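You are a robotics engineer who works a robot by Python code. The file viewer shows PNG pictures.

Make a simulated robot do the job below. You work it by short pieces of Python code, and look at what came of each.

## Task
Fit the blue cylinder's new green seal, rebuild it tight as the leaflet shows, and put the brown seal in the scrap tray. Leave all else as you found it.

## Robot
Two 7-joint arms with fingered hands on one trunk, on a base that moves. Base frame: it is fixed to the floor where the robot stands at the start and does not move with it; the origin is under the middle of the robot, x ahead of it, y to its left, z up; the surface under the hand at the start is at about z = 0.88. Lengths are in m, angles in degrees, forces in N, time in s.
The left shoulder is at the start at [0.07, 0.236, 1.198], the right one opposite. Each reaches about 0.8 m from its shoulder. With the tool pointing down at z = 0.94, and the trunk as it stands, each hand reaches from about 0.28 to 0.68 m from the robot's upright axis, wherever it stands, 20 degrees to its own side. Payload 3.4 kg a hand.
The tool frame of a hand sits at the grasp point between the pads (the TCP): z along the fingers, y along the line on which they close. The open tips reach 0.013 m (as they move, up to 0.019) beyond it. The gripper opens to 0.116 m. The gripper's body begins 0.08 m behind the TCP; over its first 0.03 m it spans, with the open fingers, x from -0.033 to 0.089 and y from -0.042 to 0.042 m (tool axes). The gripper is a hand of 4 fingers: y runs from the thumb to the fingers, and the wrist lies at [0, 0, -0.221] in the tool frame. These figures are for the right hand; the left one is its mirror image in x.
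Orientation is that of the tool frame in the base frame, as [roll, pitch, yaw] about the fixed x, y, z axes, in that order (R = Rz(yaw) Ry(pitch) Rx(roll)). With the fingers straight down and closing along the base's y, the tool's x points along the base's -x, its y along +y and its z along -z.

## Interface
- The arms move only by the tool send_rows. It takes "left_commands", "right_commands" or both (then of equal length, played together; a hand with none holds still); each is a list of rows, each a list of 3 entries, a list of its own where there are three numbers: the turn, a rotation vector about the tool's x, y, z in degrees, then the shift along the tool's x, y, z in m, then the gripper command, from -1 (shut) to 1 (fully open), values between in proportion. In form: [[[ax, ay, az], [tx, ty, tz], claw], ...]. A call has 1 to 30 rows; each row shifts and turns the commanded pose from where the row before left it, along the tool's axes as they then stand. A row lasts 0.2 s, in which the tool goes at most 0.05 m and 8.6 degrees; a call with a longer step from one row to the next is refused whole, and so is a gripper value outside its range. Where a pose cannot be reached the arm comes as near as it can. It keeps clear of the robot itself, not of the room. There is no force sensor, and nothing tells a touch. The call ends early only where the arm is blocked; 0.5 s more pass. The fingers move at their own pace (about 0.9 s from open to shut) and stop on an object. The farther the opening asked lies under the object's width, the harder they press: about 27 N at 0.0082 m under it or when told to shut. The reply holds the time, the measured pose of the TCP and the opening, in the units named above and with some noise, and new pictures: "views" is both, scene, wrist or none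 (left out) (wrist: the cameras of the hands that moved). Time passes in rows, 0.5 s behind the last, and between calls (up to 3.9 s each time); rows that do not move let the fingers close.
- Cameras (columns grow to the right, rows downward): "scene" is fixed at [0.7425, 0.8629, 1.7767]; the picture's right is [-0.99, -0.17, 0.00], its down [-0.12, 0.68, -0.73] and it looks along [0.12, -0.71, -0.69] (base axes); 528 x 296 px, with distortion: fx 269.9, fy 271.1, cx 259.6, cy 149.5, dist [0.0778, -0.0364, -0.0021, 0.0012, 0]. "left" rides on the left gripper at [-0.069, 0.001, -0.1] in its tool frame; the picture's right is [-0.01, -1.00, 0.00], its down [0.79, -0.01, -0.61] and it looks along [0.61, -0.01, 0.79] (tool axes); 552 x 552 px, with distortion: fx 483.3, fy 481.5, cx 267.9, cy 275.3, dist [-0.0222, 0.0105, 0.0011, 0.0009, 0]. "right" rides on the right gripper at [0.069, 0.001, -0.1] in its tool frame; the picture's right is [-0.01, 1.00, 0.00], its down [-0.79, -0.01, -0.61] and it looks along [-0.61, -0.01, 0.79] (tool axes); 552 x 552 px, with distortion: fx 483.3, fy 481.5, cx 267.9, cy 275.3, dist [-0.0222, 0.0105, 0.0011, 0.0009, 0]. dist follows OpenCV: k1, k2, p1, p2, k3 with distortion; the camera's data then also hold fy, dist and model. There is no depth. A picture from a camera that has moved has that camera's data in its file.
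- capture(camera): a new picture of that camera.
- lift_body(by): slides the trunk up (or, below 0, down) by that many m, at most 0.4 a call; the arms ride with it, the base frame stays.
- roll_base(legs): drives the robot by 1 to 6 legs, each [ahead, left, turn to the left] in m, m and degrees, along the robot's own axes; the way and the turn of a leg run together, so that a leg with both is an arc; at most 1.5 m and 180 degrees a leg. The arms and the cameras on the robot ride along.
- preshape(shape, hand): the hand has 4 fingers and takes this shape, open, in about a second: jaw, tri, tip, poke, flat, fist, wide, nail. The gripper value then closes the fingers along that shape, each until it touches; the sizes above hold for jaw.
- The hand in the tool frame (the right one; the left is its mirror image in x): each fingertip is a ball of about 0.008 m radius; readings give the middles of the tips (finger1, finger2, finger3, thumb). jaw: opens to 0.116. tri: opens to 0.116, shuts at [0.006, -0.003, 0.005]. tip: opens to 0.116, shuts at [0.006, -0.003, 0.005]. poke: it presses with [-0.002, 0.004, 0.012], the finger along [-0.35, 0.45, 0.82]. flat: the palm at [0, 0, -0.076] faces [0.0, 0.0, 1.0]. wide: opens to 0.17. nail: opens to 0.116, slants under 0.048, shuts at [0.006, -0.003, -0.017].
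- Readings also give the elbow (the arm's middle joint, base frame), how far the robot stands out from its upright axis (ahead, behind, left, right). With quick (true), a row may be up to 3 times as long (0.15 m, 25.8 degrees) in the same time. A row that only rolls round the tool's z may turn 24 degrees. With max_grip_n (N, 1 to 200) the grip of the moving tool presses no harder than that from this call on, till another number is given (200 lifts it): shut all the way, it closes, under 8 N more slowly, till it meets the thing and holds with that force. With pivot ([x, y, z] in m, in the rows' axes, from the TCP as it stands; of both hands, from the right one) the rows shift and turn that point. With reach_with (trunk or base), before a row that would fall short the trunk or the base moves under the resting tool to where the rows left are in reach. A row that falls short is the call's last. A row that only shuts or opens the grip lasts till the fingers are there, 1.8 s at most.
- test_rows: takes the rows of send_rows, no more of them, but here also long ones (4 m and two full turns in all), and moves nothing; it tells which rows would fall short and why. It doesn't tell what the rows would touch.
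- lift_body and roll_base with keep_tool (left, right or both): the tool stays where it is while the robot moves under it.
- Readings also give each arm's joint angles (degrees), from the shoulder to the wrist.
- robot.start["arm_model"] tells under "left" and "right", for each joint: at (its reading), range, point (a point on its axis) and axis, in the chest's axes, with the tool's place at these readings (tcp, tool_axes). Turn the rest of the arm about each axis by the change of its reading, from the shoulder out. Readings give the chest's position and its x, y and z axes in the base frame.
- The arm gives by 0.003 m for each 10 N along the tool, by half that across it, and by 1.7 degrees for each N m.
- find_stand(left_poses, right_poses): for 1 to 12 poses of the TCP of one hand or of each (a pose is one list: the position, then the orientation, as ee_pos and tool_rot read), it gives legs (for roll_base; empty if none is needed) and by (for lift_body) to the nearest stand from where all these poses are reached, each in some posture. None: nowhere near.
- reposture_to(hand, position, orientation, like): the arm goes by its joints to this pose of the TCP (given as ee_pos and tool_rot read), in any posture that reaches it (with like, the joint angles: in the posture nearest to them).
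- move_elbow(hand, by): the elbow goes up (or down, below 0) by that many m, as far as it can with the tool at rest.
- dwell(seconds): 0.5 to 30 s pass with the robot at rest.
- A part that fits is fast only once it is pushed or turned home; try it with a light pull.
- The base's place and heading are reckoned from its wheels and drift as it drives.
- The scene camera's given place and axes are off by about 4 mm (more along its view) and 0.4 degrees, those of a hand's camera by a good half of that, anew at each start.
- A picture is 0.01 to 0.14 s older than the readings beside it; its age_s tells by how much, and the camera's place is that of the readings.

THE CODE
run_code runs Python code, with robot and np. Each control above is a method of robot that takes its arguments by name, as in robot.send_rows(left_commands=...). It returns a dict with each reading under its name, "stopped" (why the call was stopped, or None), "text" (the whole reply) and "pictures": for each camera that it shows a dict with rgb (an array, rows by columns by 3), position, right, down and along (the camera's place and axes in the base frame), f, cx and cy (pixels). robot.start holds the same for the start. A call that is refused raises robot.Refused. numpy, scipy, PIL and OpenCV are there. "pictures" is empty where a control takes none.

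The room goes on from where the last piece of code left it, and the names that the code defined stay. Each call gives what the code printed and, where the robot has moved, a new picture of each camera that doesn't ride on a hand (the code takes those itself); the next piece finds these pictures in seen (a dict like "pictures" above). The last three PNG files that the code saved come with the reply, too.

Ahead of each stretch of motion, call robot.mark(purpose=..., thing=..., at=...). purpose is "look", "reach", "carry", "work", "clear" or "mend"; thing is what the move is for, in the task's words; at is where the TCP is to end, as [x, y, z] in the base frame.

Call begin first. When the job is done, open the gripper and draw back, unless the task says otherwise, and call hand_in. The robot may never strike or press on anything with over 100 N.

Request:
begin()

```text
The code runs in /workdir/runs/start0.
time_s: 0.0
left_ee_pos: [0.5106, 0.0529, 1.2913]
left_tool_rot: [-179.9, 0.0, 179.9]
left_grip_width: 0.1159
left_shape: jaw
left_fingertips: [[-0.0189, 0.0661, 0.0048], [0.0194, 0.066, 0.0048], [0.0194, -0.066, 0.0044], [-0.019, -0.0659, 0.0053]]
left_joint angles: [130.6, -1.5, -104.5, 33.8, -54.0, 115.1, -51.8]
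left_elbow: [0.2787, 0.2007, 1.3704]
right_ee_pos: [0.413, -0.2695, 1.3476]
right_tool_rot: [179.9, 0.1, 179.9]
right_grip_width: 0.1157
right_shape: jaw
right_fingertips: [[0.0188, 0.0665, 0.0044], [-0.019, 0.0662, 0.0043], [-0.0193, -0.0658, 0.0047], [0.0189, -0.0653, 0.0044]]
right_joint angles: [-18.2, 146.4, 47.8, 70.7, -40.4, 115.2, 116.4]
right_elbow: [0.1626, -0.3706, 1.4196]
trunk travel left (down, up): [-0.704, 0.236]
robot x, y, heading: [0.0004, -0.0021, -0.1]
stands out: [0.606, 0.263, 0.292, 0.447]
chest position: [0.0027, -0.0014, 1.1978]
chest axes: [[1.0, 0.0, -0.0027], [0.0, 1.0, 0.0009], [0.0027, -0.0009, 1.0]]
at 0 s; pictures: scene
```

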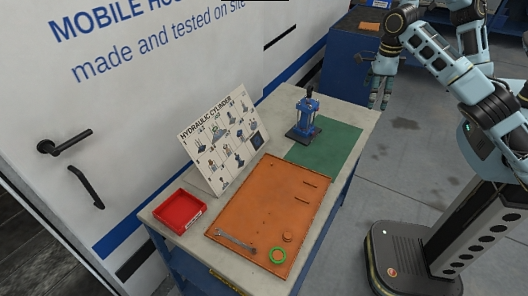

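```python
from PIL import Image
import json
print(robot.start.keys())
print(robot.start['text'] if 'text' in robot.start else '')
print(robot.start['arm_model'])
pics={}
for c in ['scene','left','right']:
    r=robot.capture(camera=c)
    p=r['pictures'][c]
    pics[c]=p
    print(c,{k:v for k,v in p.items() if k!='rgb'})
    im=Image.fromarray(p['rgb'])
    if c=='scene': im=im.resize((im.width*3,im.height*3),Image.LANCZOS)
    im.save(f'{c}.png')
```

```text
dict_keys(['stopped', 'text', 'time_s', 'left_ee_pos', 'left_tool_rot', 'left_grip_width', 'left_shape', 'left_fingertips', 'left_joint angles', 'left_elbow', 'right_ee_pos', 'right_tool_rot', 'right_grip_width', 'right_shape', 'right_fingertips', 'right_joint angles', 'right_elbow', 'trunk travel left (down, up)', 'robot x, y, heading', 'stands out', 'chest position', 'chest axes', 'pictures', 'arm_model'])
time_s: 0.0
left_ee_pos: [0.5106, 0.0529, 1.2913]
left_tool_rot: [-179.9, 0.0, 179.9]
left_grip_width: 0.1159
left_shape: jaw
left_fingertips: [[-0.0189, 0.0661, 0.0048], [0.0194, 0.066, 0.0048], [0.0194, -0.066, 0.0044], [-0.019, -0.0659, 0.0053]]
left_joint angles: [130.6, -1.5, -104.5, 33.8, -54.0, 115.1, -51.8]
left_elbow: [0.2787, 0.2007, 1.3704]
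right_ee_pos: [0.413, -0.2695, 1.3476]
right_tool_rot: [179.9, 0.1, 179.9]
right_grip_width: 0.1157
right_shape: jaw
right_fingertips: [[0.0188, 0.0665, 0.0044], [-0.019, 0.0662, 0.0043], [-0.0193, -0.0658, 0.0047], [0.0189, -0.0653, 0.0044]]
right_joint angles: [-18.2, 146.4, 47.8, 70.7, -40.4, 115.2, 116.4]
right_elbow: [0.1626, -0.3706, 1.4196]
trunk travel left (down, up): [-0.704, 0.236]
robot x, y, heading: [0.0004, -0.0021, -0.1]
stands out: [0.606, 0.263, 0.292, 0.447]
chest position: [0.0027, -0.0014, 1.1978]
chest axes: [[1.0, 0.0, -0.0027], [0.0, 1.0, 0.0009], [0.0027, -0.0009, 1.0]]
{'left': {'at': [130.59, -1.51, -104.46, 33.76, -53.99, 115.08, -51.78], 'range': [[-66.0, 170.0], [-23.0, 147.0], [-147.0, 147.0], [2.0, 144.0], [-164.0, 164.0], [-115.0, 115.0], [-172.0, 172.0]], 'point': [[0.0668, 0.1703, 0.0001], [0.0668, 0.2372, 0.0001], [0.129, 0.2351, 0.0536], [0.2781, 0.2024, 0.1726], [0.3557, 0.1707, 0.2295], [0.5021, 0.0552, 0.3179], [0.5024, 0.0551, 0.2629]], 'axis': [[0.0, -1.0, 0.0009], [-0.6526, 0.0007, 0.7577], [-0.7574, 0.0258, -0.6524], [0.6369, 0.249, -0.7296], [-0.7095, 0.5595, -0.4284], [0.6184, 0.7859, 0.0022], [-0.0053, 0.0014, 1.0]], 'slides': [False, False, False, False, False, False, False], 'tcp': [0.5033, 0.0549, 0.0965], 'tool_axes': [[-1.0, -0.0003, -0.0053], [-0.0003, 1.0, -0.0014], [0.0053, -0.0014, -1.0]]}, 'right': {'at': [-18.19, 146.45, 47.8, 70.73, -40.39, 115.21, 116.4], 'range': [[-66.0, 170.0], [-23.0, 147.0], [-147.0, 147.0], [2.0, 144.0], [-164.0, 164.0], [-115.0, 115.0], [-172.0, 172.0]], 'point': [[0.0668, -0.1681, 0.0004], [0.0668, -0.235, 0.0005], [0.088, -0.2803, 0.0655], [0.1594, -0.3683, 0.2225], [0.2376, -0.3501, 0.2843], [0.4043, -0.2674, 0.3735], [0.4047, -0.2674, 0.3185]], 'axis': [[0.0, -1.0, 0.0009], [-0.9508,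 0.0003, 0.3097], [0.2581, -0.552, 0.7929], [-0.5895, 0.5603, 0.5819], [0.8078, 0.4009, 0.4322], [-0.4432, 0.8964, -0.0032], [0.0077, 0.0003, -1.0]], 'slides': [False, False, False, False, False, False, False], 'tcp': [0.406, -0.2673, 0.152], 'tool_axes': [[-1.0, 0.0015, -0.0077], [0.0015, 1.0, 0.0003], [0.0077, 0.0003, -1.0]]}}
scene {'position': array([0.7425, 0.8629, 1.7767]), 'right': array([-0.9853, -0.1709,  0.    ]), 'down': array([-0.1176,  0.6779, -0.7257]), 'along': array([ 0.124, -0.715, -0.688]), 'f': 269.9, 'cx': 259.6, 'cy': 149.5, 'fy': 271.1, 'dist': array([ 0.0778, -0.0364, -0.0021,  0.0012,  0.    ]), 'model': 'radial', 'age_s': 0.019}
left {'position': array([0.5788, 0.0534, 1.3913]), 'right': array([ 9.8e-03, -1.0e+00, -3.0e-04]), 'down': array([-0.7953, -0.0079,  0.6061]), 'along': array([-0.6061, -0.0057, -0.7953]), 'f': 483.3, 'cx': 267.9, 'cy': 275.3, 'fy': 481.5, 'dist': array([-0.0222,  0.0105,  0.0011,  0.0009,  0.    ]), 'model': 'radial', 'age_s': 0.041}
right {'position': array([ 0.343 , -0.2692,  1.4462]), 'right': array([0.0105, 0.9999, 0.0037]), 'down': array([ 0.7931, -0.0106,  0.609 ]), 'along': array([ 0.609 , -0.0034, -0.7931]), 'f': 483.3, 'cx': 267.9, 'cy': 275.3, 'fy': 481.5, 'dist': array([-0.0222,  0.0105,  0.0011,  0.0009,  0.    ]), 'model': 'radial', 'age_s': 0.03}
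at 0 s; pictures: scene.png, left.png, right.png
```

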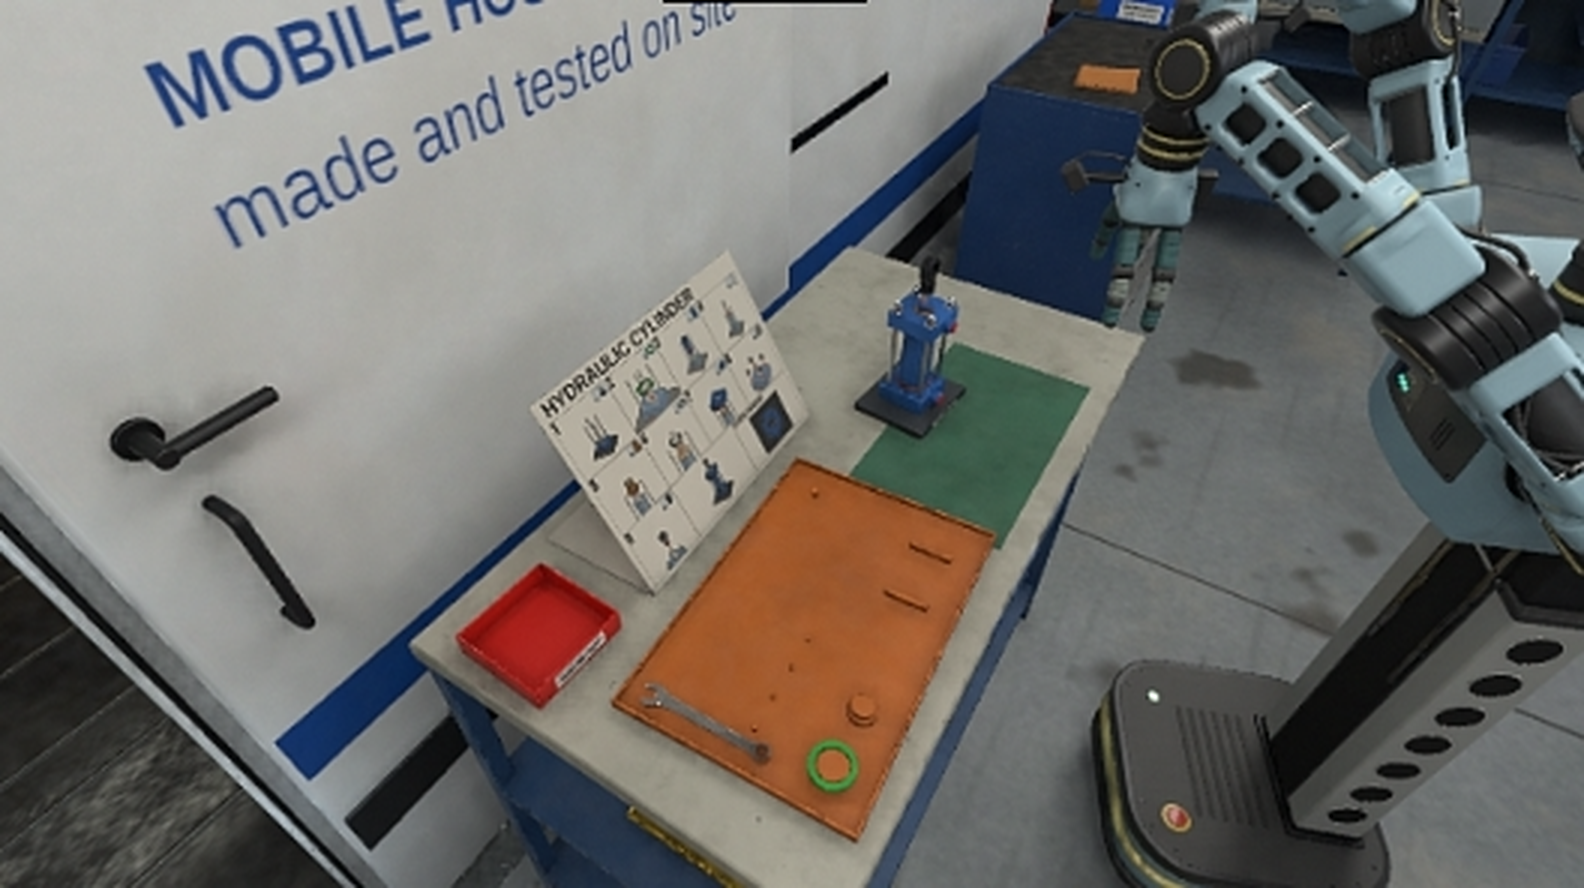

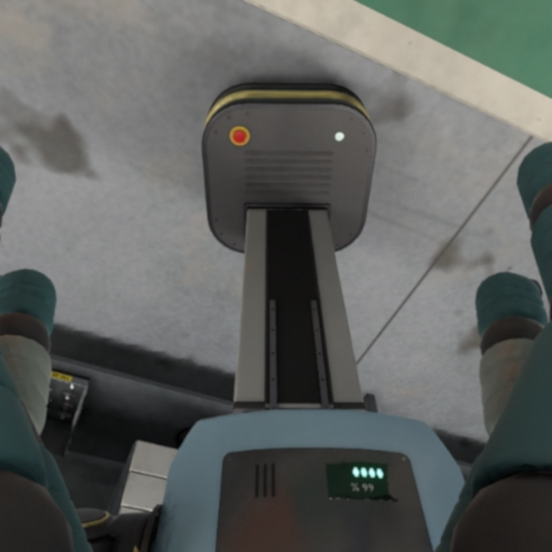

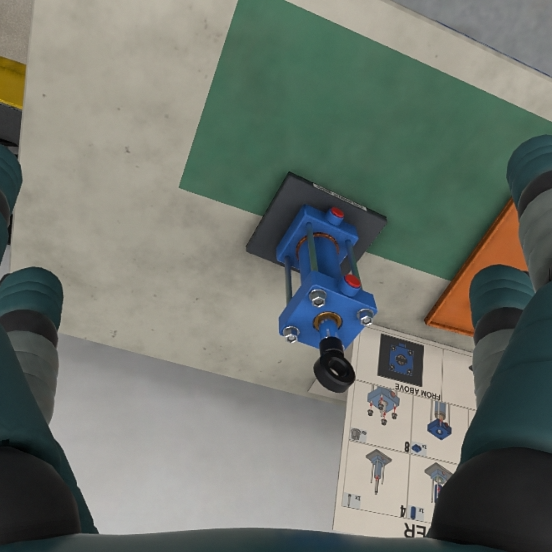

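```python
import cv2
from scipy.spatial.transform import Rotation as Rot
def Kof(p): return np.array([[p['f'],0,p['cx']],[0,p.get('fy',p['f']),p['cy']],[0,0,1.]])
def Rcam(p): return np.stack([p['right'],p['down'],p['along']],1)
def ray(p,u,v):
    x=cv2.undistortPoints(np.array([[[u,v]]],float),Kof(p),np.array(p['dist'],float))[0,0]
    d=Rcam(p)@np.array([x[0],x[1],1.]); return np.array(p['position']),d/np.linalg.norm(d)
def onz(p,u,v,z):
    o,d=ray(p,u,v); return o+d*(z-o[2])/d[2]
def proj(p,X):
    X=np.atleast_2d(np.array(X,float)); Xc=(X-p['position'])@Rcam(p)
    uv,_=cv2.projectPoints(Xc,np.zeros(3),np.zeros(3),Kof(p),np.array(p['dist'],float)); return uv[:,0,:]
def tri(obs):
    A=np.zeros((3,3));b=np.zeros(3)
    for p,u,v in obs:
        o,d=ray(p,u,v);M=np.eye(3)-np.outer(d,d);A+=M;b+=M@o
    X=np.linalg.solve(A,b)
    return X,[np.round(proj(p,X)[0]-[u,v],1) for p,u,v in obs]
def crop(p,box,s,name,rot=0,grid=0):
    rgb=p['rgb'] if isinstance(p,dict) else p
    x0,y0,x1,y1=box
    im=Image.fromarray(rgb).crop(box).resize(((x1-x0)*s,(y1-y0)*s),Image.BICUBIC)
    if grid:
        from PIL import ImageDraw
        d=ImageDraw.Draw(im)
        for x in range((x0//grid+1)*grid,x1,grid):
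            d.line([((x-x0+.5)*s,0),((x-x0+.5)*s,8)],fill='yellow'); d.text(((x-x0+.5)*s+2,8),str(x),fill='yellow')
        for y in range((y0//grid+1)*grid,y1,grid):
            d.line([(0,(y-y0+.5)*s),(8,(y-y0+.5)*s)],fill='yellow'); d.text((10,(y-y0+.5)*s-5),str(y),fill='yellow')
    if rot: im=im.rotate(rot,expand=True)
    im.save(name)
crop(pics['scene'],(165,70,290,205),8,'a.png',grid=10)
crop(pics['right'],(230,160,500,552),3,'b.png',rot=180)
S=pics['scene']
for n,(u,v) in dict(t1=(138,215),t2=(284,82),t3=(381,112),tray1=(266,153),tray2=(332,178),tray3=(286,279),tray4=(204,234),green=(277,255),peg=(287,236),red=(180,212),cyl=(303,134),leaf1=(218,197),leaf2=(269,140)).items():
    print(n,onz(S,u,v,0.88).round(3))
```

```text
t1 [1.298 0.366 0.88 ]
t2 [ 0.856 -0.72   0.88 ]
t3 [ 0.293 -0.479  0.88 ]
tray1 [ 0.87 -0.05  0.88]
tray2 [0.565 0.053 0.88 ]
tray3 [0.72  0.504 0.88 ]
tray4 [1.027 0.401 0.88 ]
green [0.757 0.433 0.88 ]
peg [0.73  0.358 0.88 ]
red [1.147 0.328 0.88 ]
cyl [ 0.705 -0.22   0.88 ]
leaf1 [1.023 0.235 0.88 ]
leaf2 [ 0.869 -0.145  0.88 ]
at 0 s; pictures: a.png, b.png
```

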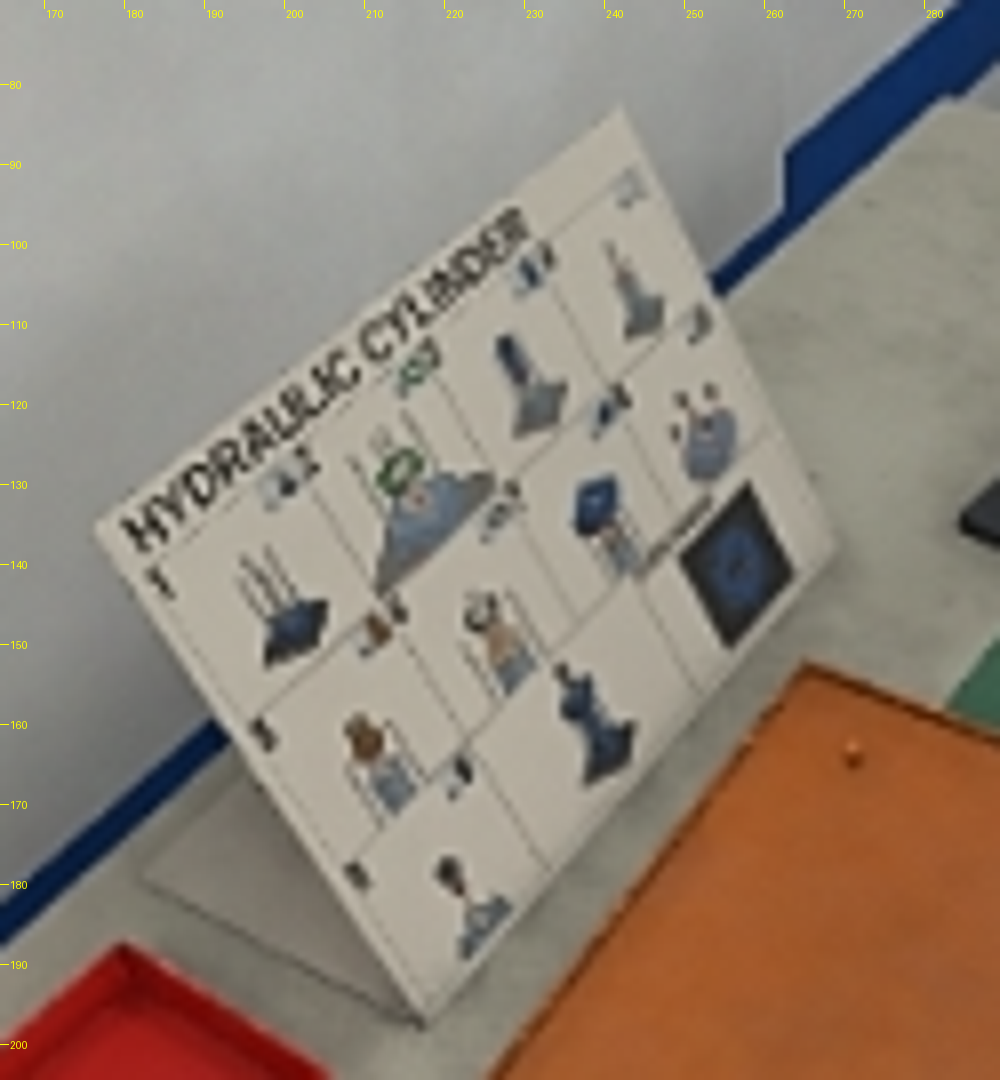

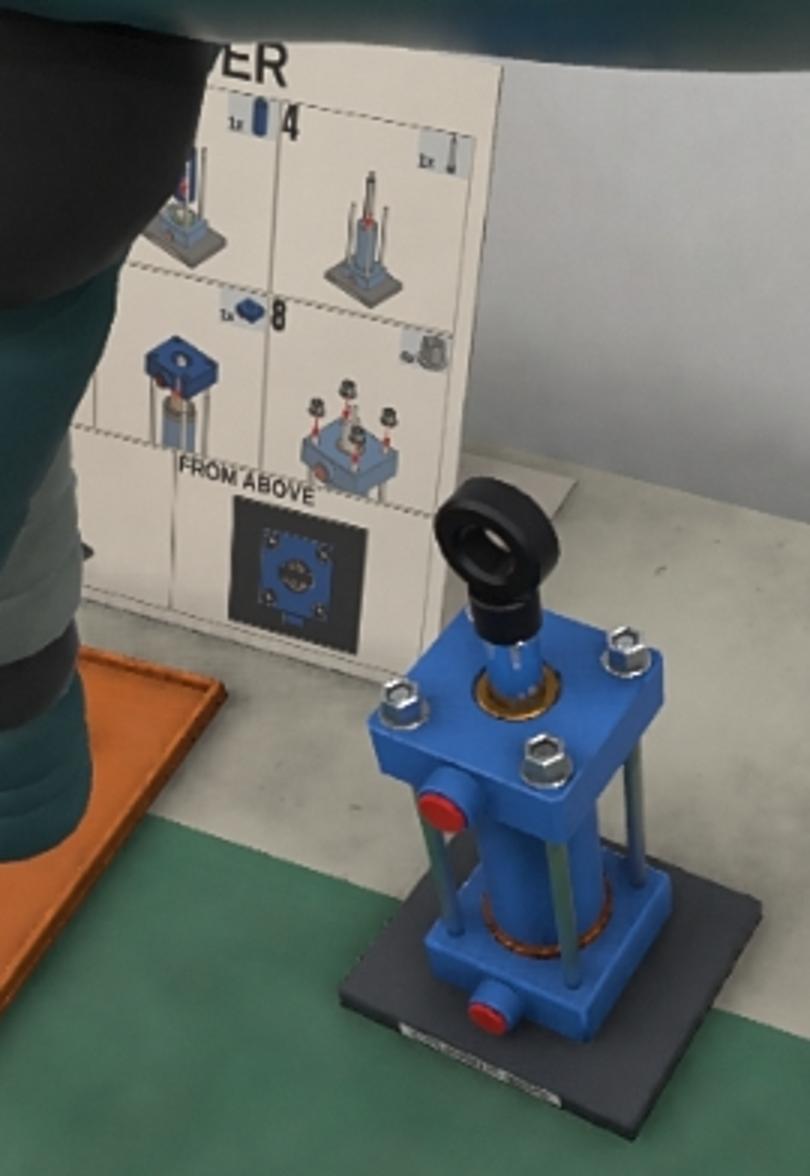

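```python
L=pics['left'];Rr=pics['right']
print('estop',tri([(L,239,136),(S,392,272)]))
print('light',tri([(L,339,136),(S,384.3,231.5)]))
for z in (0.1,0.15,0.2,0.25): print(z,onz(L,290,84,z).round(3),onz(L,203,140,z).round(3),onz(L,376,140,z).round(3),onz(S,364,240,z).round(3))
crop(S,(275,75,335,155),12,'a.png',grid=10)
crop(Rr,(235,160,405,410),4,'b.png',grid=10)
crop(S,(195,145,345,290),7,'c.png',grid=10)
```

```text
estop (array([0.14526363, 0.11882398, 0.26868168]), [array([ 0. , -0.4]), array([0.2, 0. ])])
light (array([ 0.14826588, -0.12025968,  0.27292998]), [array([0., 0.]), array([0., 0.])])
0.1 [ 0.22  -0.007  0.1  ] [0.067 0.229 0.1  ] [ 0.071 -0.251  0.1  ] [ 0.219 -0.145  0.1  ]
0.15 [ 0.234 -0.004  0.15 ] [0.086 0.222 0.15 ] [ 0.091 -0.239  0.15 ] [ 0.235 -0.115  0.15 ]
0.2 [ 0.248 -0.002  0.2  ] [0.106 0.215 0.2  ] [ 0.111 -0.227  0.2  ] [ 0.25  -0.085  0.2  ]
0.25 [0.262 0.    0.25 ] [0.126 0.208 0.25 ] [ 0.13  -0.216  0.25 ] [ 0.266 -0.055  0.25 ]
at 0 s; pictures: a.png, b.png, c.png
```

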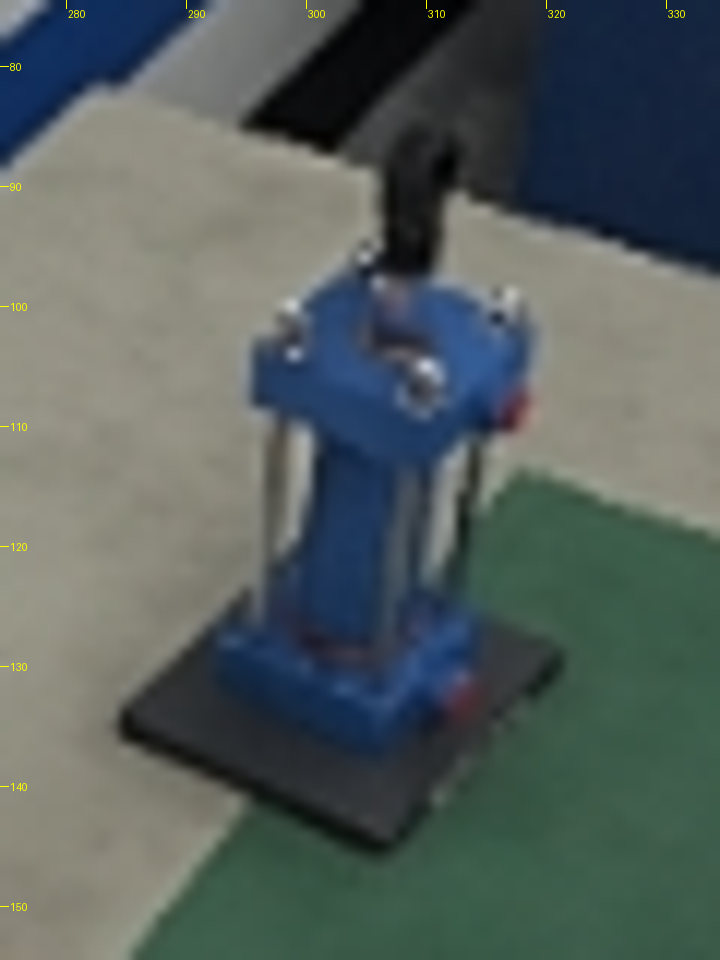

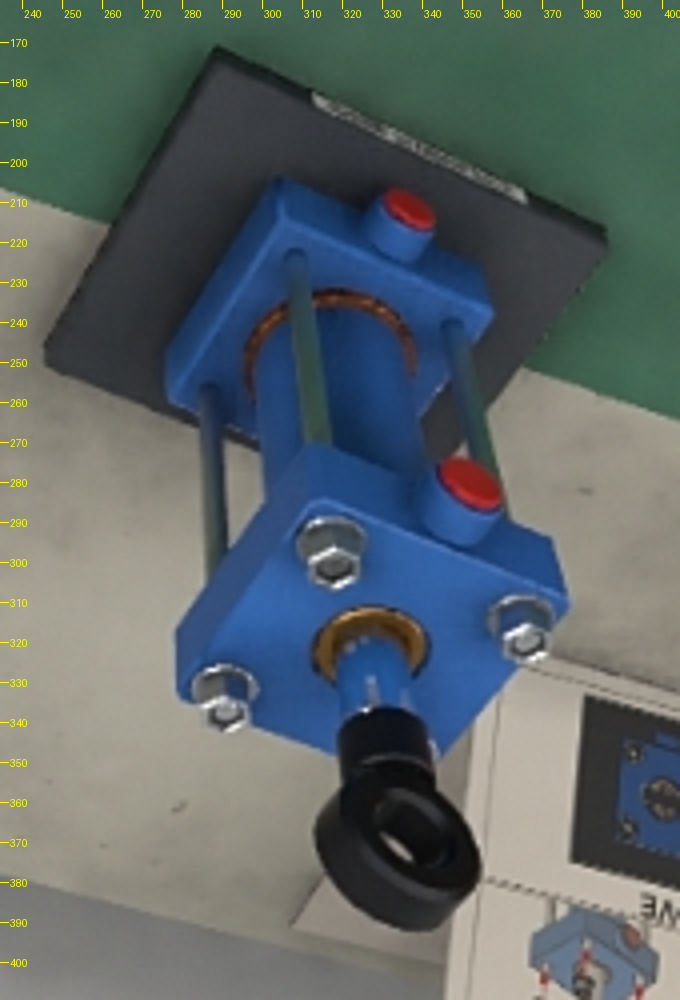

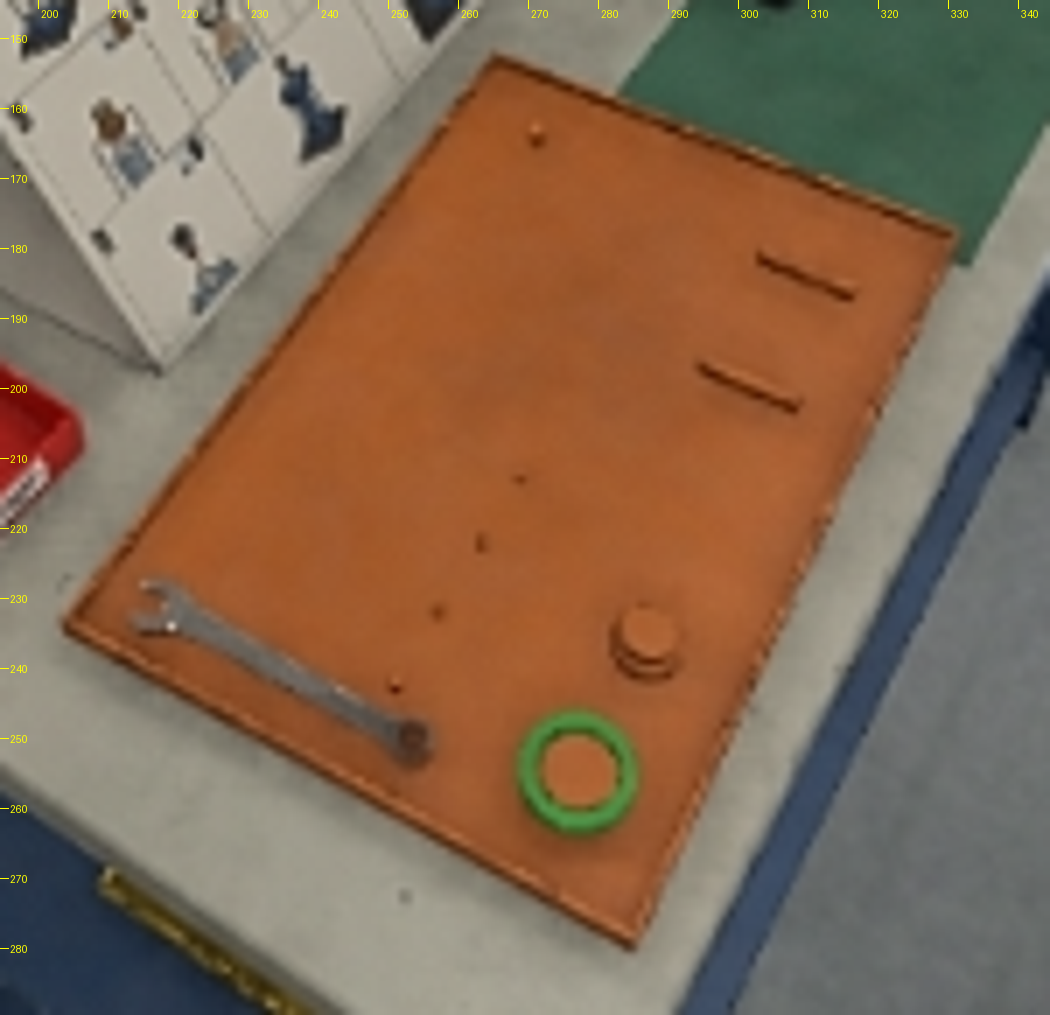

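```python
def show(n,obs):
    X,e=tri(obs); print(n,X.round(4),e); return X
show('topport',[(Rr,352,280.5),(S,317,108.5)])
show('botport',[(Rr,337,212),(S,312.7,132.8)])
show('nutA(near left)',[(Rr,365.5,319.5),(S,309.7,105.5)])
show('nutB(near right)',[(Rr,318,301),(S,316.5,99.3)])
show('nutC(far right)',[(Rr,291,337.5),(S,304.8,95.7)])
show('plate nearleft bottom',[(Rr,386,217),(S,306.5,145.5)])
show('plate nearright bottom',[(Rr,289,171),(S,321,130)])
show('eye',[(Rr,334,372),(S,309,88.5)])
show('mat corner',[(Rr,179,187),(S,317.5,113.5)])
show('tray corner',[(Rr,425,322),(S,265,152.5)])
from PIL import ImageDraw
# top view rectification
def topview(p,z,x0,x1,y0,y1,res,name):
    xs=np.arange(x1,x0,-res); ys=np.arange(y1,y0,-res)
    X,Y=np.meshgrid(xs,ys,indexing='ij')
    P=np.stack([X.ravel(),Y.ravel(),np.full(X.size,z)],1)
    uv=proj(p,P).astype(np.float32).reshape(X.shape+(2,))
    im=Image.fromarray(cv2.remap(p['rgb'],uv[...,0],uv[...,1],cv2.INTER_CUBIC))
    d=ImageDraw.Draw(im)
    st=0.1 if x1-x0>0.35 else 0.02
    for x in np.arange(np.ceil(x0/st)*st,x1,st):
        d.text((2,(x1-x)/res-5),f'{x:.2f}',fill='yellow')
        for y in np.arange(np.ceil(y0/st)*st,y1,st):
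            d.ellipse([(y1-y)/res-1,(x1-x)/res-1,(y1-y)/res+1,(x1-x)/res+1],fill='yellow')
    for y in np.arange(np.ceil(y0/st)*st,y1,st): d.text(((y1-y)/res-10,2),f'{y:.2f}',fill='yellow')
    im.save(name)
topview(S,0.88,0.2,1.35,-0.8,0.7,0.00125,'a.png')
```

```text
topport [ 0.6556 -0.187   1.0589] [array([-2.5,  5.6]), array([1., 1.])]
botport [ 0.6554 -0.1858  0.9181] [array([-1.9,  4.3]), array([0.9, 0.8])]
nutA(near left) [ 0.6907 -0.1727  1.0804] [array([-2.4,  5.7]), array([0.9, 1.1])]
nutB(near right) [ 0.6625 -0.2237  1.0828] [array([-2.5,  5.9]), array([0.9, 1.1])]
nutC(far right) [ 0.7169 -0.2495  1.0796] [array([-2.4,  5.7]), array([0.8, 1.2])]
plate nearleft bottom [ 0.6788 -0.1161  0.8931] [array([-2. ,  4.3]), array([1. , 0.8])]
plate nearright bottom [ 0.6115 -0.2462  0.8925] [array([-2.,  5.]), array([1. , 0.8])]
eye [ 0.7036 -0.2113  1.1407] [array([-2.7,  6.9]), array([0.9, 1.3])]
mat corner [ 0.6322 -0.3863  0.8917] [array([-1.9,  4.9]), array([0.9, 0.9])]
tray corner [ 0.8675 -0.0297  0.897 ] [array([-1.6,  3.7]), array([0.9, 1. ])]
at 0 s; pictures: a.png
```

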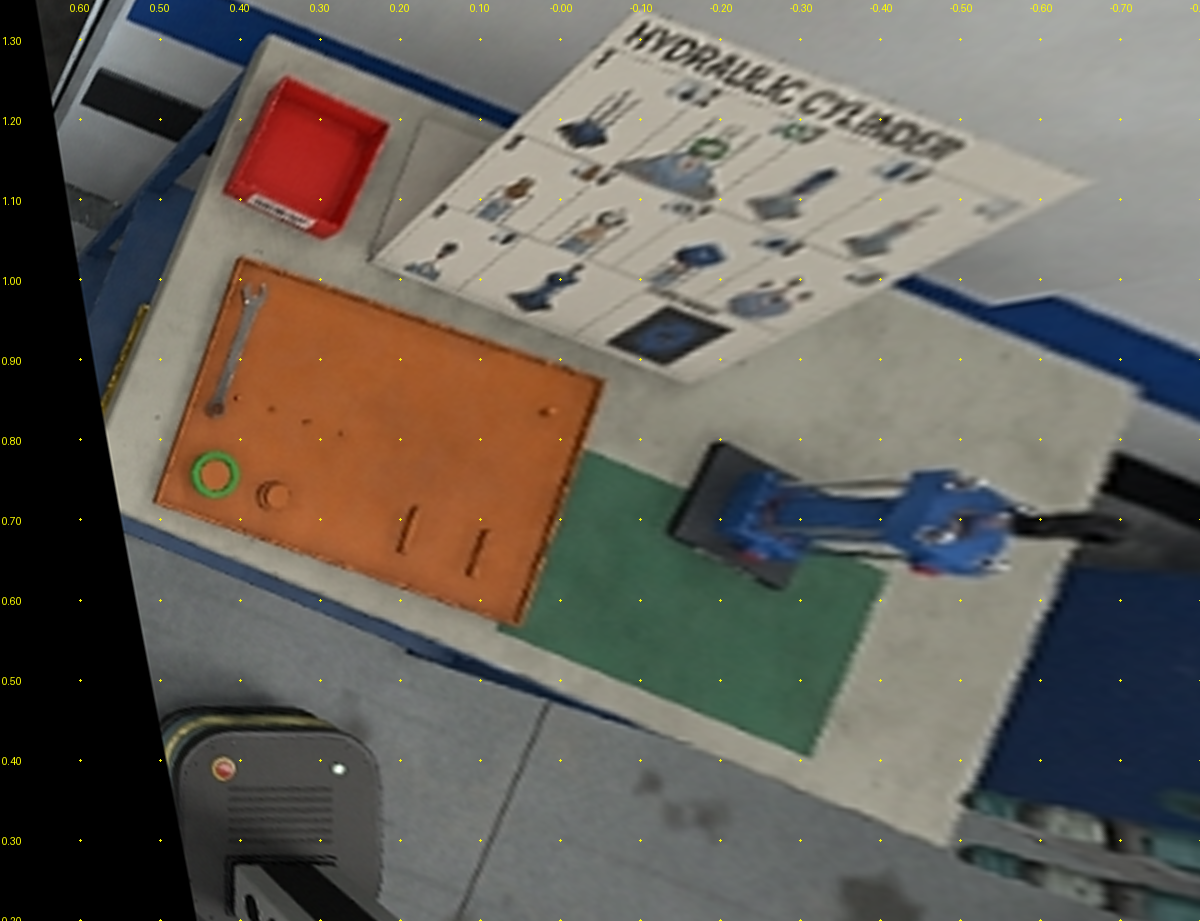

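```python
from scipy.optimize import least_squares
AM=robot.start['arm_model']
def fk_chest(h,q):
    m=AM[h]; R=np.eye(3); t=np.zeros(3); pts=[]
    for i in range(7):
        a=np.array(m['axis'][i]);a/=np.linalg.norm(a); p=np.array(m['point'][i])
        pts.append(R@p+t)
        Ri=Rot.from_rotvec(a*np.radians(q[i]-m['at'][i])).as_matrix()
        t=R@(p-Ri@p)+t; R=R@Ri
    return R@np.array(m['tcp'])+t, R@np.array(m['tool_axes']).T, np.array(pts)
def Rz(a): return Rot.from_euler('z',a,degrees=True).as_matrix()
def Ry(a): return Rot.from_euler('y',a,degrees=True).as_matrix()
def Rx(a): return Rot.from_euler('x',a,degrees=True).as_matrix()
def rpy(R): return Rot.from_matrix(R).as_euler('xyz',degrees=True)
def Rof(e): return Rot.from_euler('xyz',e,degrees=True).as_matrix()
DOWN=np.diag([-1.,1,-1])
def ik(h,pos,R,chest,head,q0,w=0.002):
    Rc=Rz(head); pc=Rc.T@(np.array(pos)-chest); Rt=Rc.T@R
    lo,hi=np.array(AM[h]['range']).T
    q0=np.clip(q0,lo+2.1,hi-2.1)
    def f(q):
        p,Rq,_=fk_chest(h,q)
        return np.r_[(p-pc)*100,Rot.from_matrix(Rt.T@Rq).as_rotvec()*20,w*np.radians(q-q0)]
    s=least_squares(f,q0,bounds=(lo+2,hi-2),max_nfev=60)
    return s.x,np.linalg.norm(s.fun[:3])/100,np.degrees(np.linalg.norm(s.fun[3:6])/20)
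for h in ('left','right'):
    p,R,pts=fk_chest(h,robot.start[h+'_joint angles'])
    C=np.array(robot.start['chest axes']).T
    print(h,C@p+robot.start['chest position'],rpy(C@R))
    q=np.array(robot.start[h+'_joint angles']); q[3]=2
    p,R,pts=fk_chest(h,q); print('max reach',np.linalg.norm(pts[5]-pts[1]),np.linalg.norm(p-pts[5]))
    for e in (10,20,30,40,60): 
        q[3]=e;p,R,pts=fk_chest(h,q); print(e,np.linalg.norm(pts[5]-pts[1]).round(3),end='; ')
    print()
    p,R,pts=fk_chest(h,np.zeros(7));print(pts.round(3),p.round(3),R.round(2))
import time
```

```text
left [0.50622144 0.0536243  1.29289415] [ 1.79959864e+02  1.39915463e-01 -1.79994314e+02]
max reach 0.577936185933891 0.22140345525868826
10 0.58; 20 0.578; 30 0.572; 40 0.562; 60 0.529; 
[[ 0.067  0.17   0.   ]
 [ 0.067  0.237  0.   ]
 [ 0.067  0.237 -0.082]
 [ 0.096  0.237 -0.273]
 [ 0.068  0.237 -0.371]
 [ 0.068  0.237 -0.577]
 [ 0.068  0.237 -0.632]] [ 0.069  0.236 -0.798] [[ 0.  1.  0.]
 [ 1. -0. -0.]
 [-0.  0. -1.]]
right [ 0.40922967 -0.26912199  1.34848049] [179.86963849   0.30602166 179.87590205]
max reach 0.577956293405637 0.22150654617866264
10 0.58; 20 0.578; 30 0.572; 40 0.562; 60 0.529; 
[[ 0.067 -0.168  0.   ]
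 [ 0.067 -0.235  0.   ]
 [ 0.067 -0.235 -0.082]
 [ 0.096 -0.235 -0.273]
 [ 0.068 -0.235 -0.37 ]
 [ 0.068 -0.235 -0.577]
 [ 0.069 -0.236 -0.632]] [ 0.069 -0.236 -0.798] [[ 0.  1.  0.]
 [ 1. -0. -0.]
 [-0.  0. -1.]]
at 0 s; pictures: none, as the robot has not moved
```

```python
TH=-21.6
Uv=Rz(TH)@[1,0,0]; Wv=Rz(TH)@[0,1,0]
def uw(u,w,z): return u*Uv+w*Wv+np.array([0,0,z])
def touw(X): X=np.array(X); return np.array([X@Uv,X@Wv,X[2]])
last={}
def rd(r):
    global last; last=r; return r
def meas(h,n=1):
    P=[];Q=[]
    for i in range(n):
        r=last if n==1 else robot.capture(camera=h)
        P.append(r[h+'_ee_pos']);Q.append(r[h+'_tool_rot'])
    return np.mean(P,0),Rot.from_euler('xyz',Q,degrees=True).mean().as_matrix()
d=uw(0.155,0.22,0); th=np.radians(TH)
a=Rz(-TH/2)@d/(np.sin(th/2)/(th/2))
print(d,a)
robot.mark(purpose='reach',thing='blue cylinder',at=list(map(float,d+Rz(TH)@np.array(robot.start['right_ee_pos']))))
r=rd(robot.roll_base(legs=[[float(a[0]),float(a[1]),TH]]))
print(r['text'])
for c in ['left','right']:
    pics[c]=robot.capture(camera=c)['pictures'][c]; Image.fromarray(pics[c]['rgb']).rotate(180).save(c+'.png')
```

```text
[0.22510276 0.14749152 0.        ] [0.19462891 0.18817142 0.        ]
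time_s: 2.7
left_ee_pos: [0.7205, 0.0154, 1.2926]
left_tool_rot: [179.9, 0.0, 159.1]
left_grip_width: 0.1159
left_shape: jaw
left_fingertips: [[-0.0189, 0.0661, 0.0048], [0.0194, 0.066, 0.0048], [0.0194, -0.066, 0.0044], [-0.019, -0.0659, 0.0053]]
left_joint angles: [130.6, -1.6, -104.5, 33.6, -54.0, 115.2, -51.8]
left_elbow: [0.5611, 0.2361, 1.3692]
right_ee_pos: [0.5142, -0.2529, 1.3469]
right_tool_rot: [179.8, 0.2, 159.1]
right_grip_width: 0.1157
right_shape: jaw
right_fingertips: [[0.0188, 0.0665, 0.0044], [-0.019, 0.0662, 0.0043], [-0.0193, -0.0658, 0.0047], [0.0189, -0.0653, 0.0044]]
right_joint angles: [-18.2, 146.4, 47.8, 70.7, -40.4, 115.3, 116.4]
right_elbow: [0.248, -0.2545, 1.4204]
trunk travel left (down, up): [-0.704, 0.236]
robot x, y, heading: [0.2262, 0.1476, -20.5]
stands out: [0.605, 0.263, 0.292, 0.447]
chest position: [0.2283, 0.1456, 1.1975]
chest axes: [[0.9341, -0.3569, -0.0021], [0.3569, 0.9341, 0.0011], [0.0015, -0.0018, 1.0]]
at 3 s; pictures: scene, left.png, right.png
```

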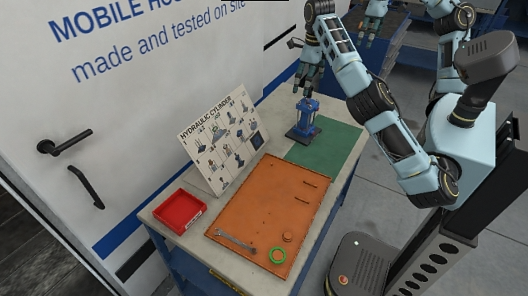

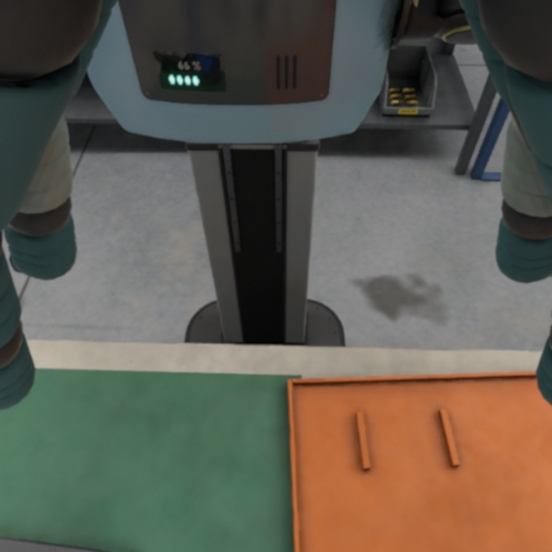

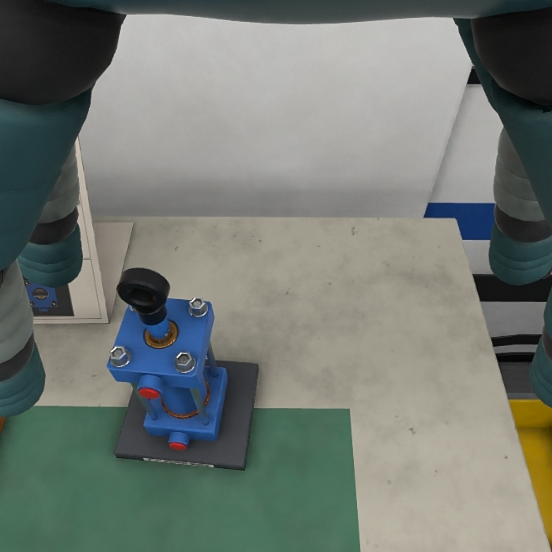

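```python
cmd={}; grip={'left':1.0,'right':1.0}
def sync(h,n=6): cmd[h]=meas(h,n)
for h in ('left','right'): sync(h)
def RH(h,yaw,pitch=0):
    # camera looks along heading 'yaw'; pitch tilts the fingers that way
    return Rz(yaw)@Ry(-pitch)@(DOWN if h=='right' else np.diag([1.,-1,-1]))
def seg(p0,R0,g0,p1,R1,g1,v=0.04,w=8.0,n=None,rv=None,ease=True):
    if rv is None: rv=Rot.from_matrix(R0.T@R1).as_rotvec()
    ang=np.degrees(np.linalg.norm(rv)); L=np.linalg.norm(p1-p0)
    m=max(L/v,ang/w)
    if n is None:
        n=max(1,int(np.ceil(m-1e-6)))
        if ease and n>=3: n+=1
    wt=np.ones(n)
    if ease and n>=4: wt[0]=wt[-1]=0.5
    s=np.cumsum(wt)/wt.sum()
    return [(p0+(p1-p0)*k,R0@Rot.from_rotvec(rv*k).as_matrix(),g0+(g1-g0)*k) for k in s]
def torows(h,poses):
    p,R=cmd[h]; rows=[]
    for p1,R1,g in poses:
        rows.append([[float(x) for x in Rot.from_matrix(R.T@R1).as_rotvec(degrees=True)],[float(x) for x in R.T@(p1-p)],float(np.clip(g,-1,1))]); p,R=p1,R1
    return rows
def path(h,wps,start=None):
    p,R,g=start if start else (*cmd[h],grip[h]); out=[]
    for wp in wps:
        p1=np.array(wp.get('p',p),float); R1=wp.get('R',R); g1=wp.get('g',g)
        out+=seg(p,R,g,p1,R1,g1,v=wp.get('v',0.04),w=wp.get('w',8.0),n=wp.get('n'),rv=wp.get('rv'),ease=wp.get('ease',True)); p,R,g=p1,R1,g1
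    return out
def report(h):
    p,R=meas(h); e=p-cmd[h][0]; ea=Rot.from_matrix(R@cmd[h][1].T).as_rotvec(degrees=True)
    print(h,'pos',p.round(4),'err mm',(e*1000).round(1),'deg',ea.round(1),'w',last[h+'_grip_width'],'q',last[h+'_joint angles'],'t',last['time_s'])
def play(left=None,right=None,quiet=False,**kw):
    P={k:v for k,v in (('left',left),('right',right)) if v}
    N=max(len(v) for v in P.values())
    for k in P: P[k]=P[k]+[P[k][-1]]*(N-len(P[k]))
    nch=int(np.ceil(N/30)); sz=int(np.ceil(N/nch))
    for i in range(0,N,sz):
        a={k+'_commands':torows(k,v[i:i+sz]) for k,v in P.items()}
        r=rd(robot.send_rows(**a,**kw))
        for k,v in P.items():
            e=v[i:i+sz][-1]; cmd[k]=(e[0],e[1]); grip[k]=e[2]
        if r['stopped']:
            print('STOPPED',r['stopped']); print(r['text'][:600])
            for k in P: report(k); sync(k)
            raise RuntimeError('stopped')
    if not quiet:
        for k in P: report(k)
    return r
def test(h,poses):
    print(robot.test_rows(**{h+'_commands':torows(h,poses[:30])})['text'])
shots={}
def shot(h,name=None,save=True,rot=180):
    r=robot.capture(camera=h); p=r['pictures'][h]
    if h!='scene': p['tcp']=np.array(r[h+'_ee_pos']); p['R']=Rof(r[h+'_tool_rot']); p['cmd']=cmd[h]; p['tips']=r[h+'_fingertips']
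    if name: shots[name]=p
    if save: Image.fromarray(p['rgb']).rotate(rot if h!='scene' else 0).resize((p['rgb'].shape[1]*2,p['rgb'].shape[0]*2),Image.BICUBIC).save((name or h)+'.png')
    return p
def mark(pu,th,at): robot.mark(purpose=pu,thing=th,at=[float(x) for x in at])
R1=RH('left',TH-4,22); p1=uw(0.56,0.38,1.22)-R1@[-0.069,0,-0.1]
rv=Rot.from_matrix(cmd['left'][1].T@R1).as_rotvec(degrees=True); print(rv,p1)
P=path('left',[dict(p=p1,R=R1)])
print(len(P)); test('left',P)
```

```text
Traceback (most recent call last):
  File "code7", line 4, in <module>
    for h in ('left','right'): sync(h)
                               ~~~~^^^
  File "code7", line 3, in sync
    def sync(h,n=6): cmd[h]=meas(h,n)
                            ~~~~^^^^^
  File "code6", line 13, in meas
    P.append(r[h+'_ee_pos']);Q.append(r[h+'_tool_rot'])
             ~^^^^^^^^^^^^^
KeyError: 'left_ee_pos'
at 3 s; pictures: none, as the robot has not moved
```

```python
r=robot.capture(camera='left'); print(r.keys()); print(r['text']); print(r['pictures']['left'].keys())
for i in range(4):
    p=robot.capture(camera='left')['pictures']['left']; print(p['position'],p['right'],p['along'])
print([m for m in dir(robot) if not m.startswith('_')])
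```

```text
dict_keys(['stopped', 'text', 'taken', 'pictures'])
taken
dict_keys(['position', 'right', 'down', 'along', 'f', 'cx', 'cy', 'fy', 'dist', 'model', 'age_s', 'rgb'])
[ 0.7844 -0.008   1.3911] [-0.3483 -0.9374 -0.0017] [-0.5672  0.2122 -0.7958]
[ 0.7844 -0.008   1.3911] [-0.3483 -0.9374 -0.0017] [-0.5672  0.2122 -0.7958]
[ 0.7844 -0.008   1.3911] [-0.3483 -0.9374 -0.0017] [-0.5672  0.2122 -0.7958]
[ 0.7844 -0.008   1.3911] [-0.3483 -0.9374 -0.0017] [-0.5672  0.2122 -0.7958]
['Refused', 'start']
at 3 s; pictures: none, as the robot has not moved
```

```python
def meas(h,n=1): return np.array(last[h+'_ee_pos']),Rof(last[h+'_tool_rot'])
cmd={}; grip={'left':1.0,'right':1.0}
def sync(h): cmd[h]=meas(h)
for h in ('left','right'): sync(h)
def RH(h,yaw,pitch=0):
    # camera looks along heading 'yaw'; pitch tilts the fingers that way
    return Rz(yaw)@Ry(-pitch)@(DOWN if h=='right' else np.diag([1.,-1,-1]))
def seg(p0,R0,g0,p1,R1,g1,v=0.04,w=8.0,n=None,rv=None,ease=True):
    if rv is None: rv=Rot.from_matrix(R0.T@R1).as_rotvec()
    ang=np.degrees(np.linalg.norm(rv)); L=np.linalg.norm(p1-p0)
    m=max(L/v,ang/w)
    if n is None:
        n=max(1,int(np.ceil(m-1e-6)))
        if ease and n>=3: n+=1
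    wt=np.ones(n)
    if ease and n>=4: wt[0]=wt[-1]=0.5
    s=np.cumsum(wt)/wt.sum()
    return [(p0+(p1-p0)*k,R0@Rot.from_rotvec(rv*k).as_matrix(),g0+(g1-g0)*k) for k in s]
def torows(h,poses):
    p,R=cmd[h]; rows=[]
    for p1,R1,g in poses:
        rows.append([[float(x) for x in Rot.from_matrix(R.T@R1).as_rotvec(degrees=True)],[float(x) for x in R.T@(p1-p)],float(np.clip(g,-1,1))]); p,R=p1,R1
    return rows
def path(h,wps,start=None):
    p,R,g=start if start else (*cmd[h],grip[h]); out=[]
    for wp in wps:
        p1=np.array(wp.get('p',p),float); R1=wp.get('R',R); g1=wp.get('g',g)
        out+=seg(p,R,g,p1,R1,g1,v=wp.get('v',0.04),w=wp.get('w',8.0),n=wp.get('n'),rv=wp.get('rv'),ease=wp.get('ease',True)); p,R,g=p1,R1,g1
    return out
def report(h):
    p,R=meas(h); e=p-cmd[h][0]; ea=Rot.from_matrix(R@cmd[h][1].T).as_rotvec(degrees=True)
    print(h,'pos',p.round(4),'err mm',(e*1000).round(1),'deg',ea.round(1),'w',last[h+'_grip_width'],'q',last[h+'_joint angles'],'t',last['time_s'])
def play(left=None,right=None,quiet=False,**kw):
    P={k:v for k,v in (('left',left),('right',right)) if v}
    N=max(len(v) for v in P.values())
    for k in P: P[k]=P[k]+[P[k][-1]]*(N-len(P[k]))
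    nch=int(np.ceil(N/30)); sz=int(np.ceil(N/nch))
    for i in range(0,N,sz):
        a={k+'_commands':torows(k,v[i:i+sz]) for k,v in P.items()}
        r=rd(robot.send_rows(**a,**kw))
        for k,v in P.items():
            e=v[i:i+sz][-1]; cmd[k]=(e[0],e[1]); grip[k]=e[2]
        if r['stopped']:
            print('STOPPED',r['stopped']); print(r['text'][:600])
            for k in P: report(k); sync(k)
            raise RuntimeError('stopped')
    if not quiet:
        for k in P: report(k)
    return r
def test(h,poses):
    print(robot.test_rows(**{h+'_commands':torows(h,poses[:30])})['text'])
shots={}
def shot(h,name=None,save=True,rot=180):
    r=robot.capture(camera=h); p=r['pictures'][h]
    if h!='scene': p['tcp'],p['R']=meas(h); p['cmd']=cmd[h]; p['tips']=last[h+'_fingertips']; p['hand']=h
    if name: shots[name]=p
    if save: Image.fromarray(p['rgb']).rotate(rot if h!='scene' else 0).resize((p['rgb'].shape[1]*2,p['rgb'].shape[0]*2),Image.BICUBIC).save((name or h)+'.png')
    return p
def mark(pu,th,at): robot.mark(purpose=pu,thing=th,at=[float(x) for x in at])
shot('right','r1',save=False); shot('left','l1',save=False)
for n in ('r1','l1'):
    p=shots[n]; print(p['R'].T@(p['position']-p['tcp']),(p['R'].T@Rcam(p)).round(4))
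R1=RH('left',TH-4,22); p1=uw(0.56,0.38,1.22)-R1@[-0.069,0,-0.1]
rv=Rot.from_matrix(cmd['left'][1].T@R1).as_rotvec(degrees=True); print(rv,p1)
P=path('left',[dict(p=p1,R=R1)])
print(len(P)); test('left',P)
```

```text
[ 0.06918259  0.00162892 -0.10003703] [[-1.130e-02 -7.956e-01 -6.056e-01]
 [ 9.999e-01 -8.700e-03 -7.200e-03]
 [ 4.000e-04 -6.057e-01  7.958e-01]]
[-0.06804334  0.00110709 -0.09849822] [[-0.009   0.7958  0.6056]
 [-1.     -0.0072 -0.0055]
 [-0.     -0.6055  0.7958]]
[  33.47384694    1.52370733 -172.17509338] [0.75204076 0.10333612 1.15312947]
23
every row is in reach
left fingertips at the last pose, as now bent (base frame): [[0.709, 0.052, 1.141], [0.741, 0.037, 1.155], [0.798, 0.156, 1.155], [0.766, 0.171, 1.141]]
at 3 s; pictures: scene
```

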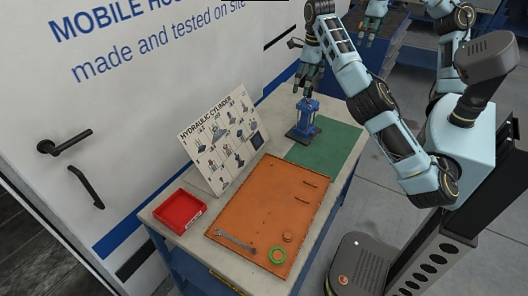

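```python
mark('look','leaflet',p1)
r=play(left=P,views='wrist')
pp=r['pictures']['left'];p,R=meas('left'); print(R.T@(pp['position']-p),(R.T@Rcam(pp)).round(4))
shot('left','l2')
```

```text
left pos [0.7514 0.1059 1.1524] err mm [-0.6  2.6 -0.7] deg [-0.4  0.1 -0.1] w 0.1159 q [144.2, 37.5, -125.1, 106.1, -67.6, 68.9, 142.5] t 8.4
[-0.07034156  0.00142608 -0.09881746] [[-7.500e-03  7.948e-01  6.068e-01]
 [-9.999e-01 -5.500e-03 -5.200e-03]
 [-8.000e-04 -6.068e-01  7.948e-01]]
at 8 s; pictures: scene, l2.png
```

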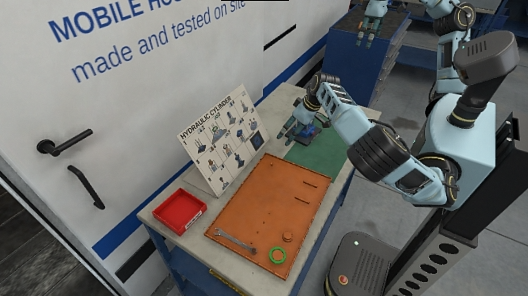

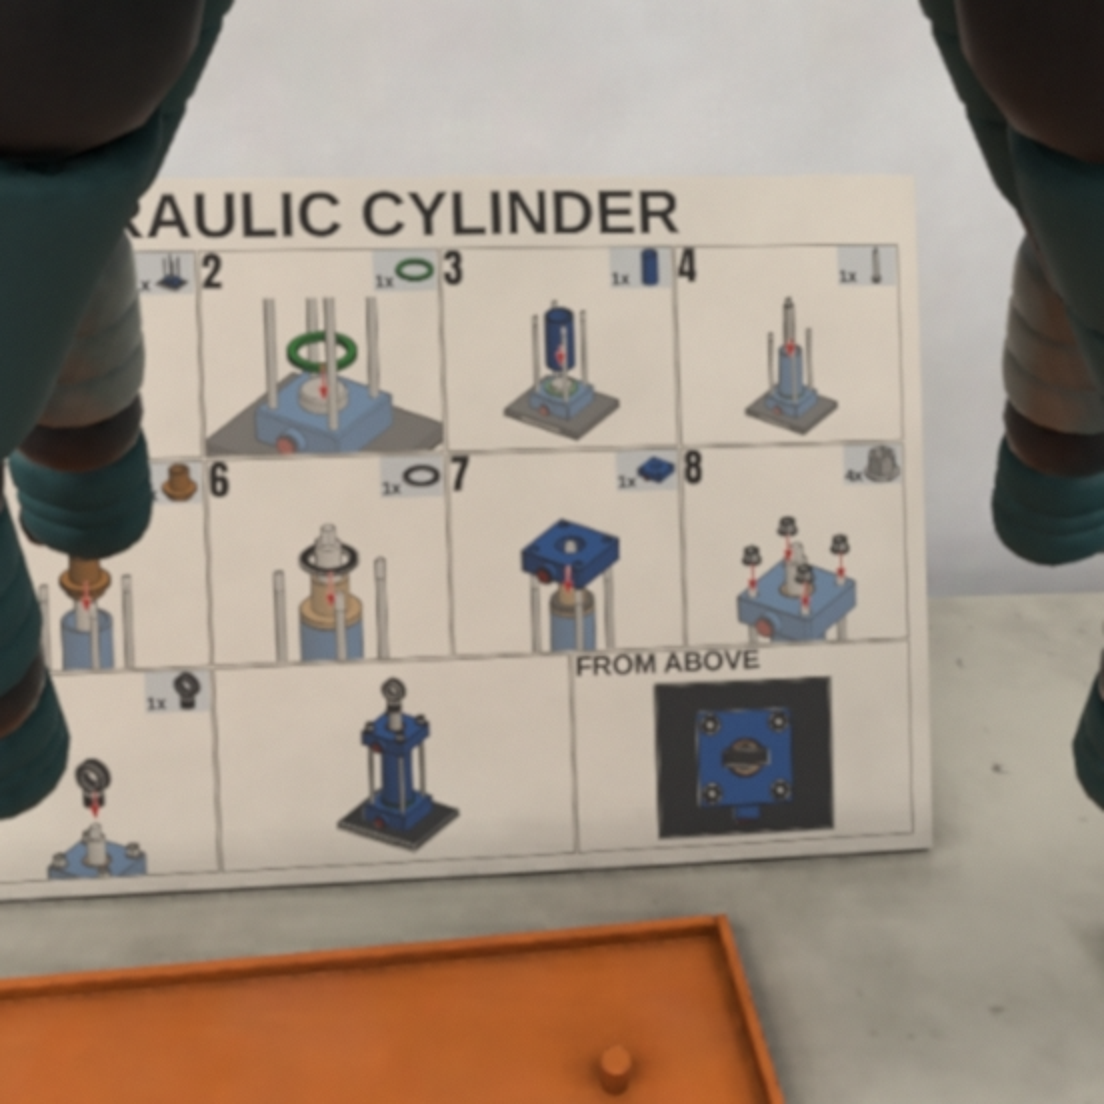

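```python
def avgshot(h,n=6):
    ps=[robot.capture(camera=h)['pictures'][h] for i in range(n)]
    print([np.abs(ps[0]['rgb'].astype(int)-q['rgb']).mean().round(2) for q in ps],[q['position'] for q in ps[:3]])
    p=dict(ps[0]); p['rgb']=np.mean([q['rgb'] for q in ps],0).round().astype(np.uint8); return p
p=avgshot('left')
im=np.array(Image.fromarray(p['rgb']).rotate(180))
crop(im,(90,120,460,230),4,'a.png'); crop(im,(10,220,460,340),4,'b.png'); crop(im,(10,320,460,450),4,'c.png')
```

```text
[np.float64(0.0), np.float64(6.83), np.float64(4.73), np.float64(14.76), np.float64(7.78), np.float64(2.95)] [array([0.6587, 0.1493, 1.2175]), array([0.6587, 0.1493, 1.2175]), array([0.6587, 0.1493, 1.2175])]
at 8 s; pictures: a.png, b.png, c.png
```

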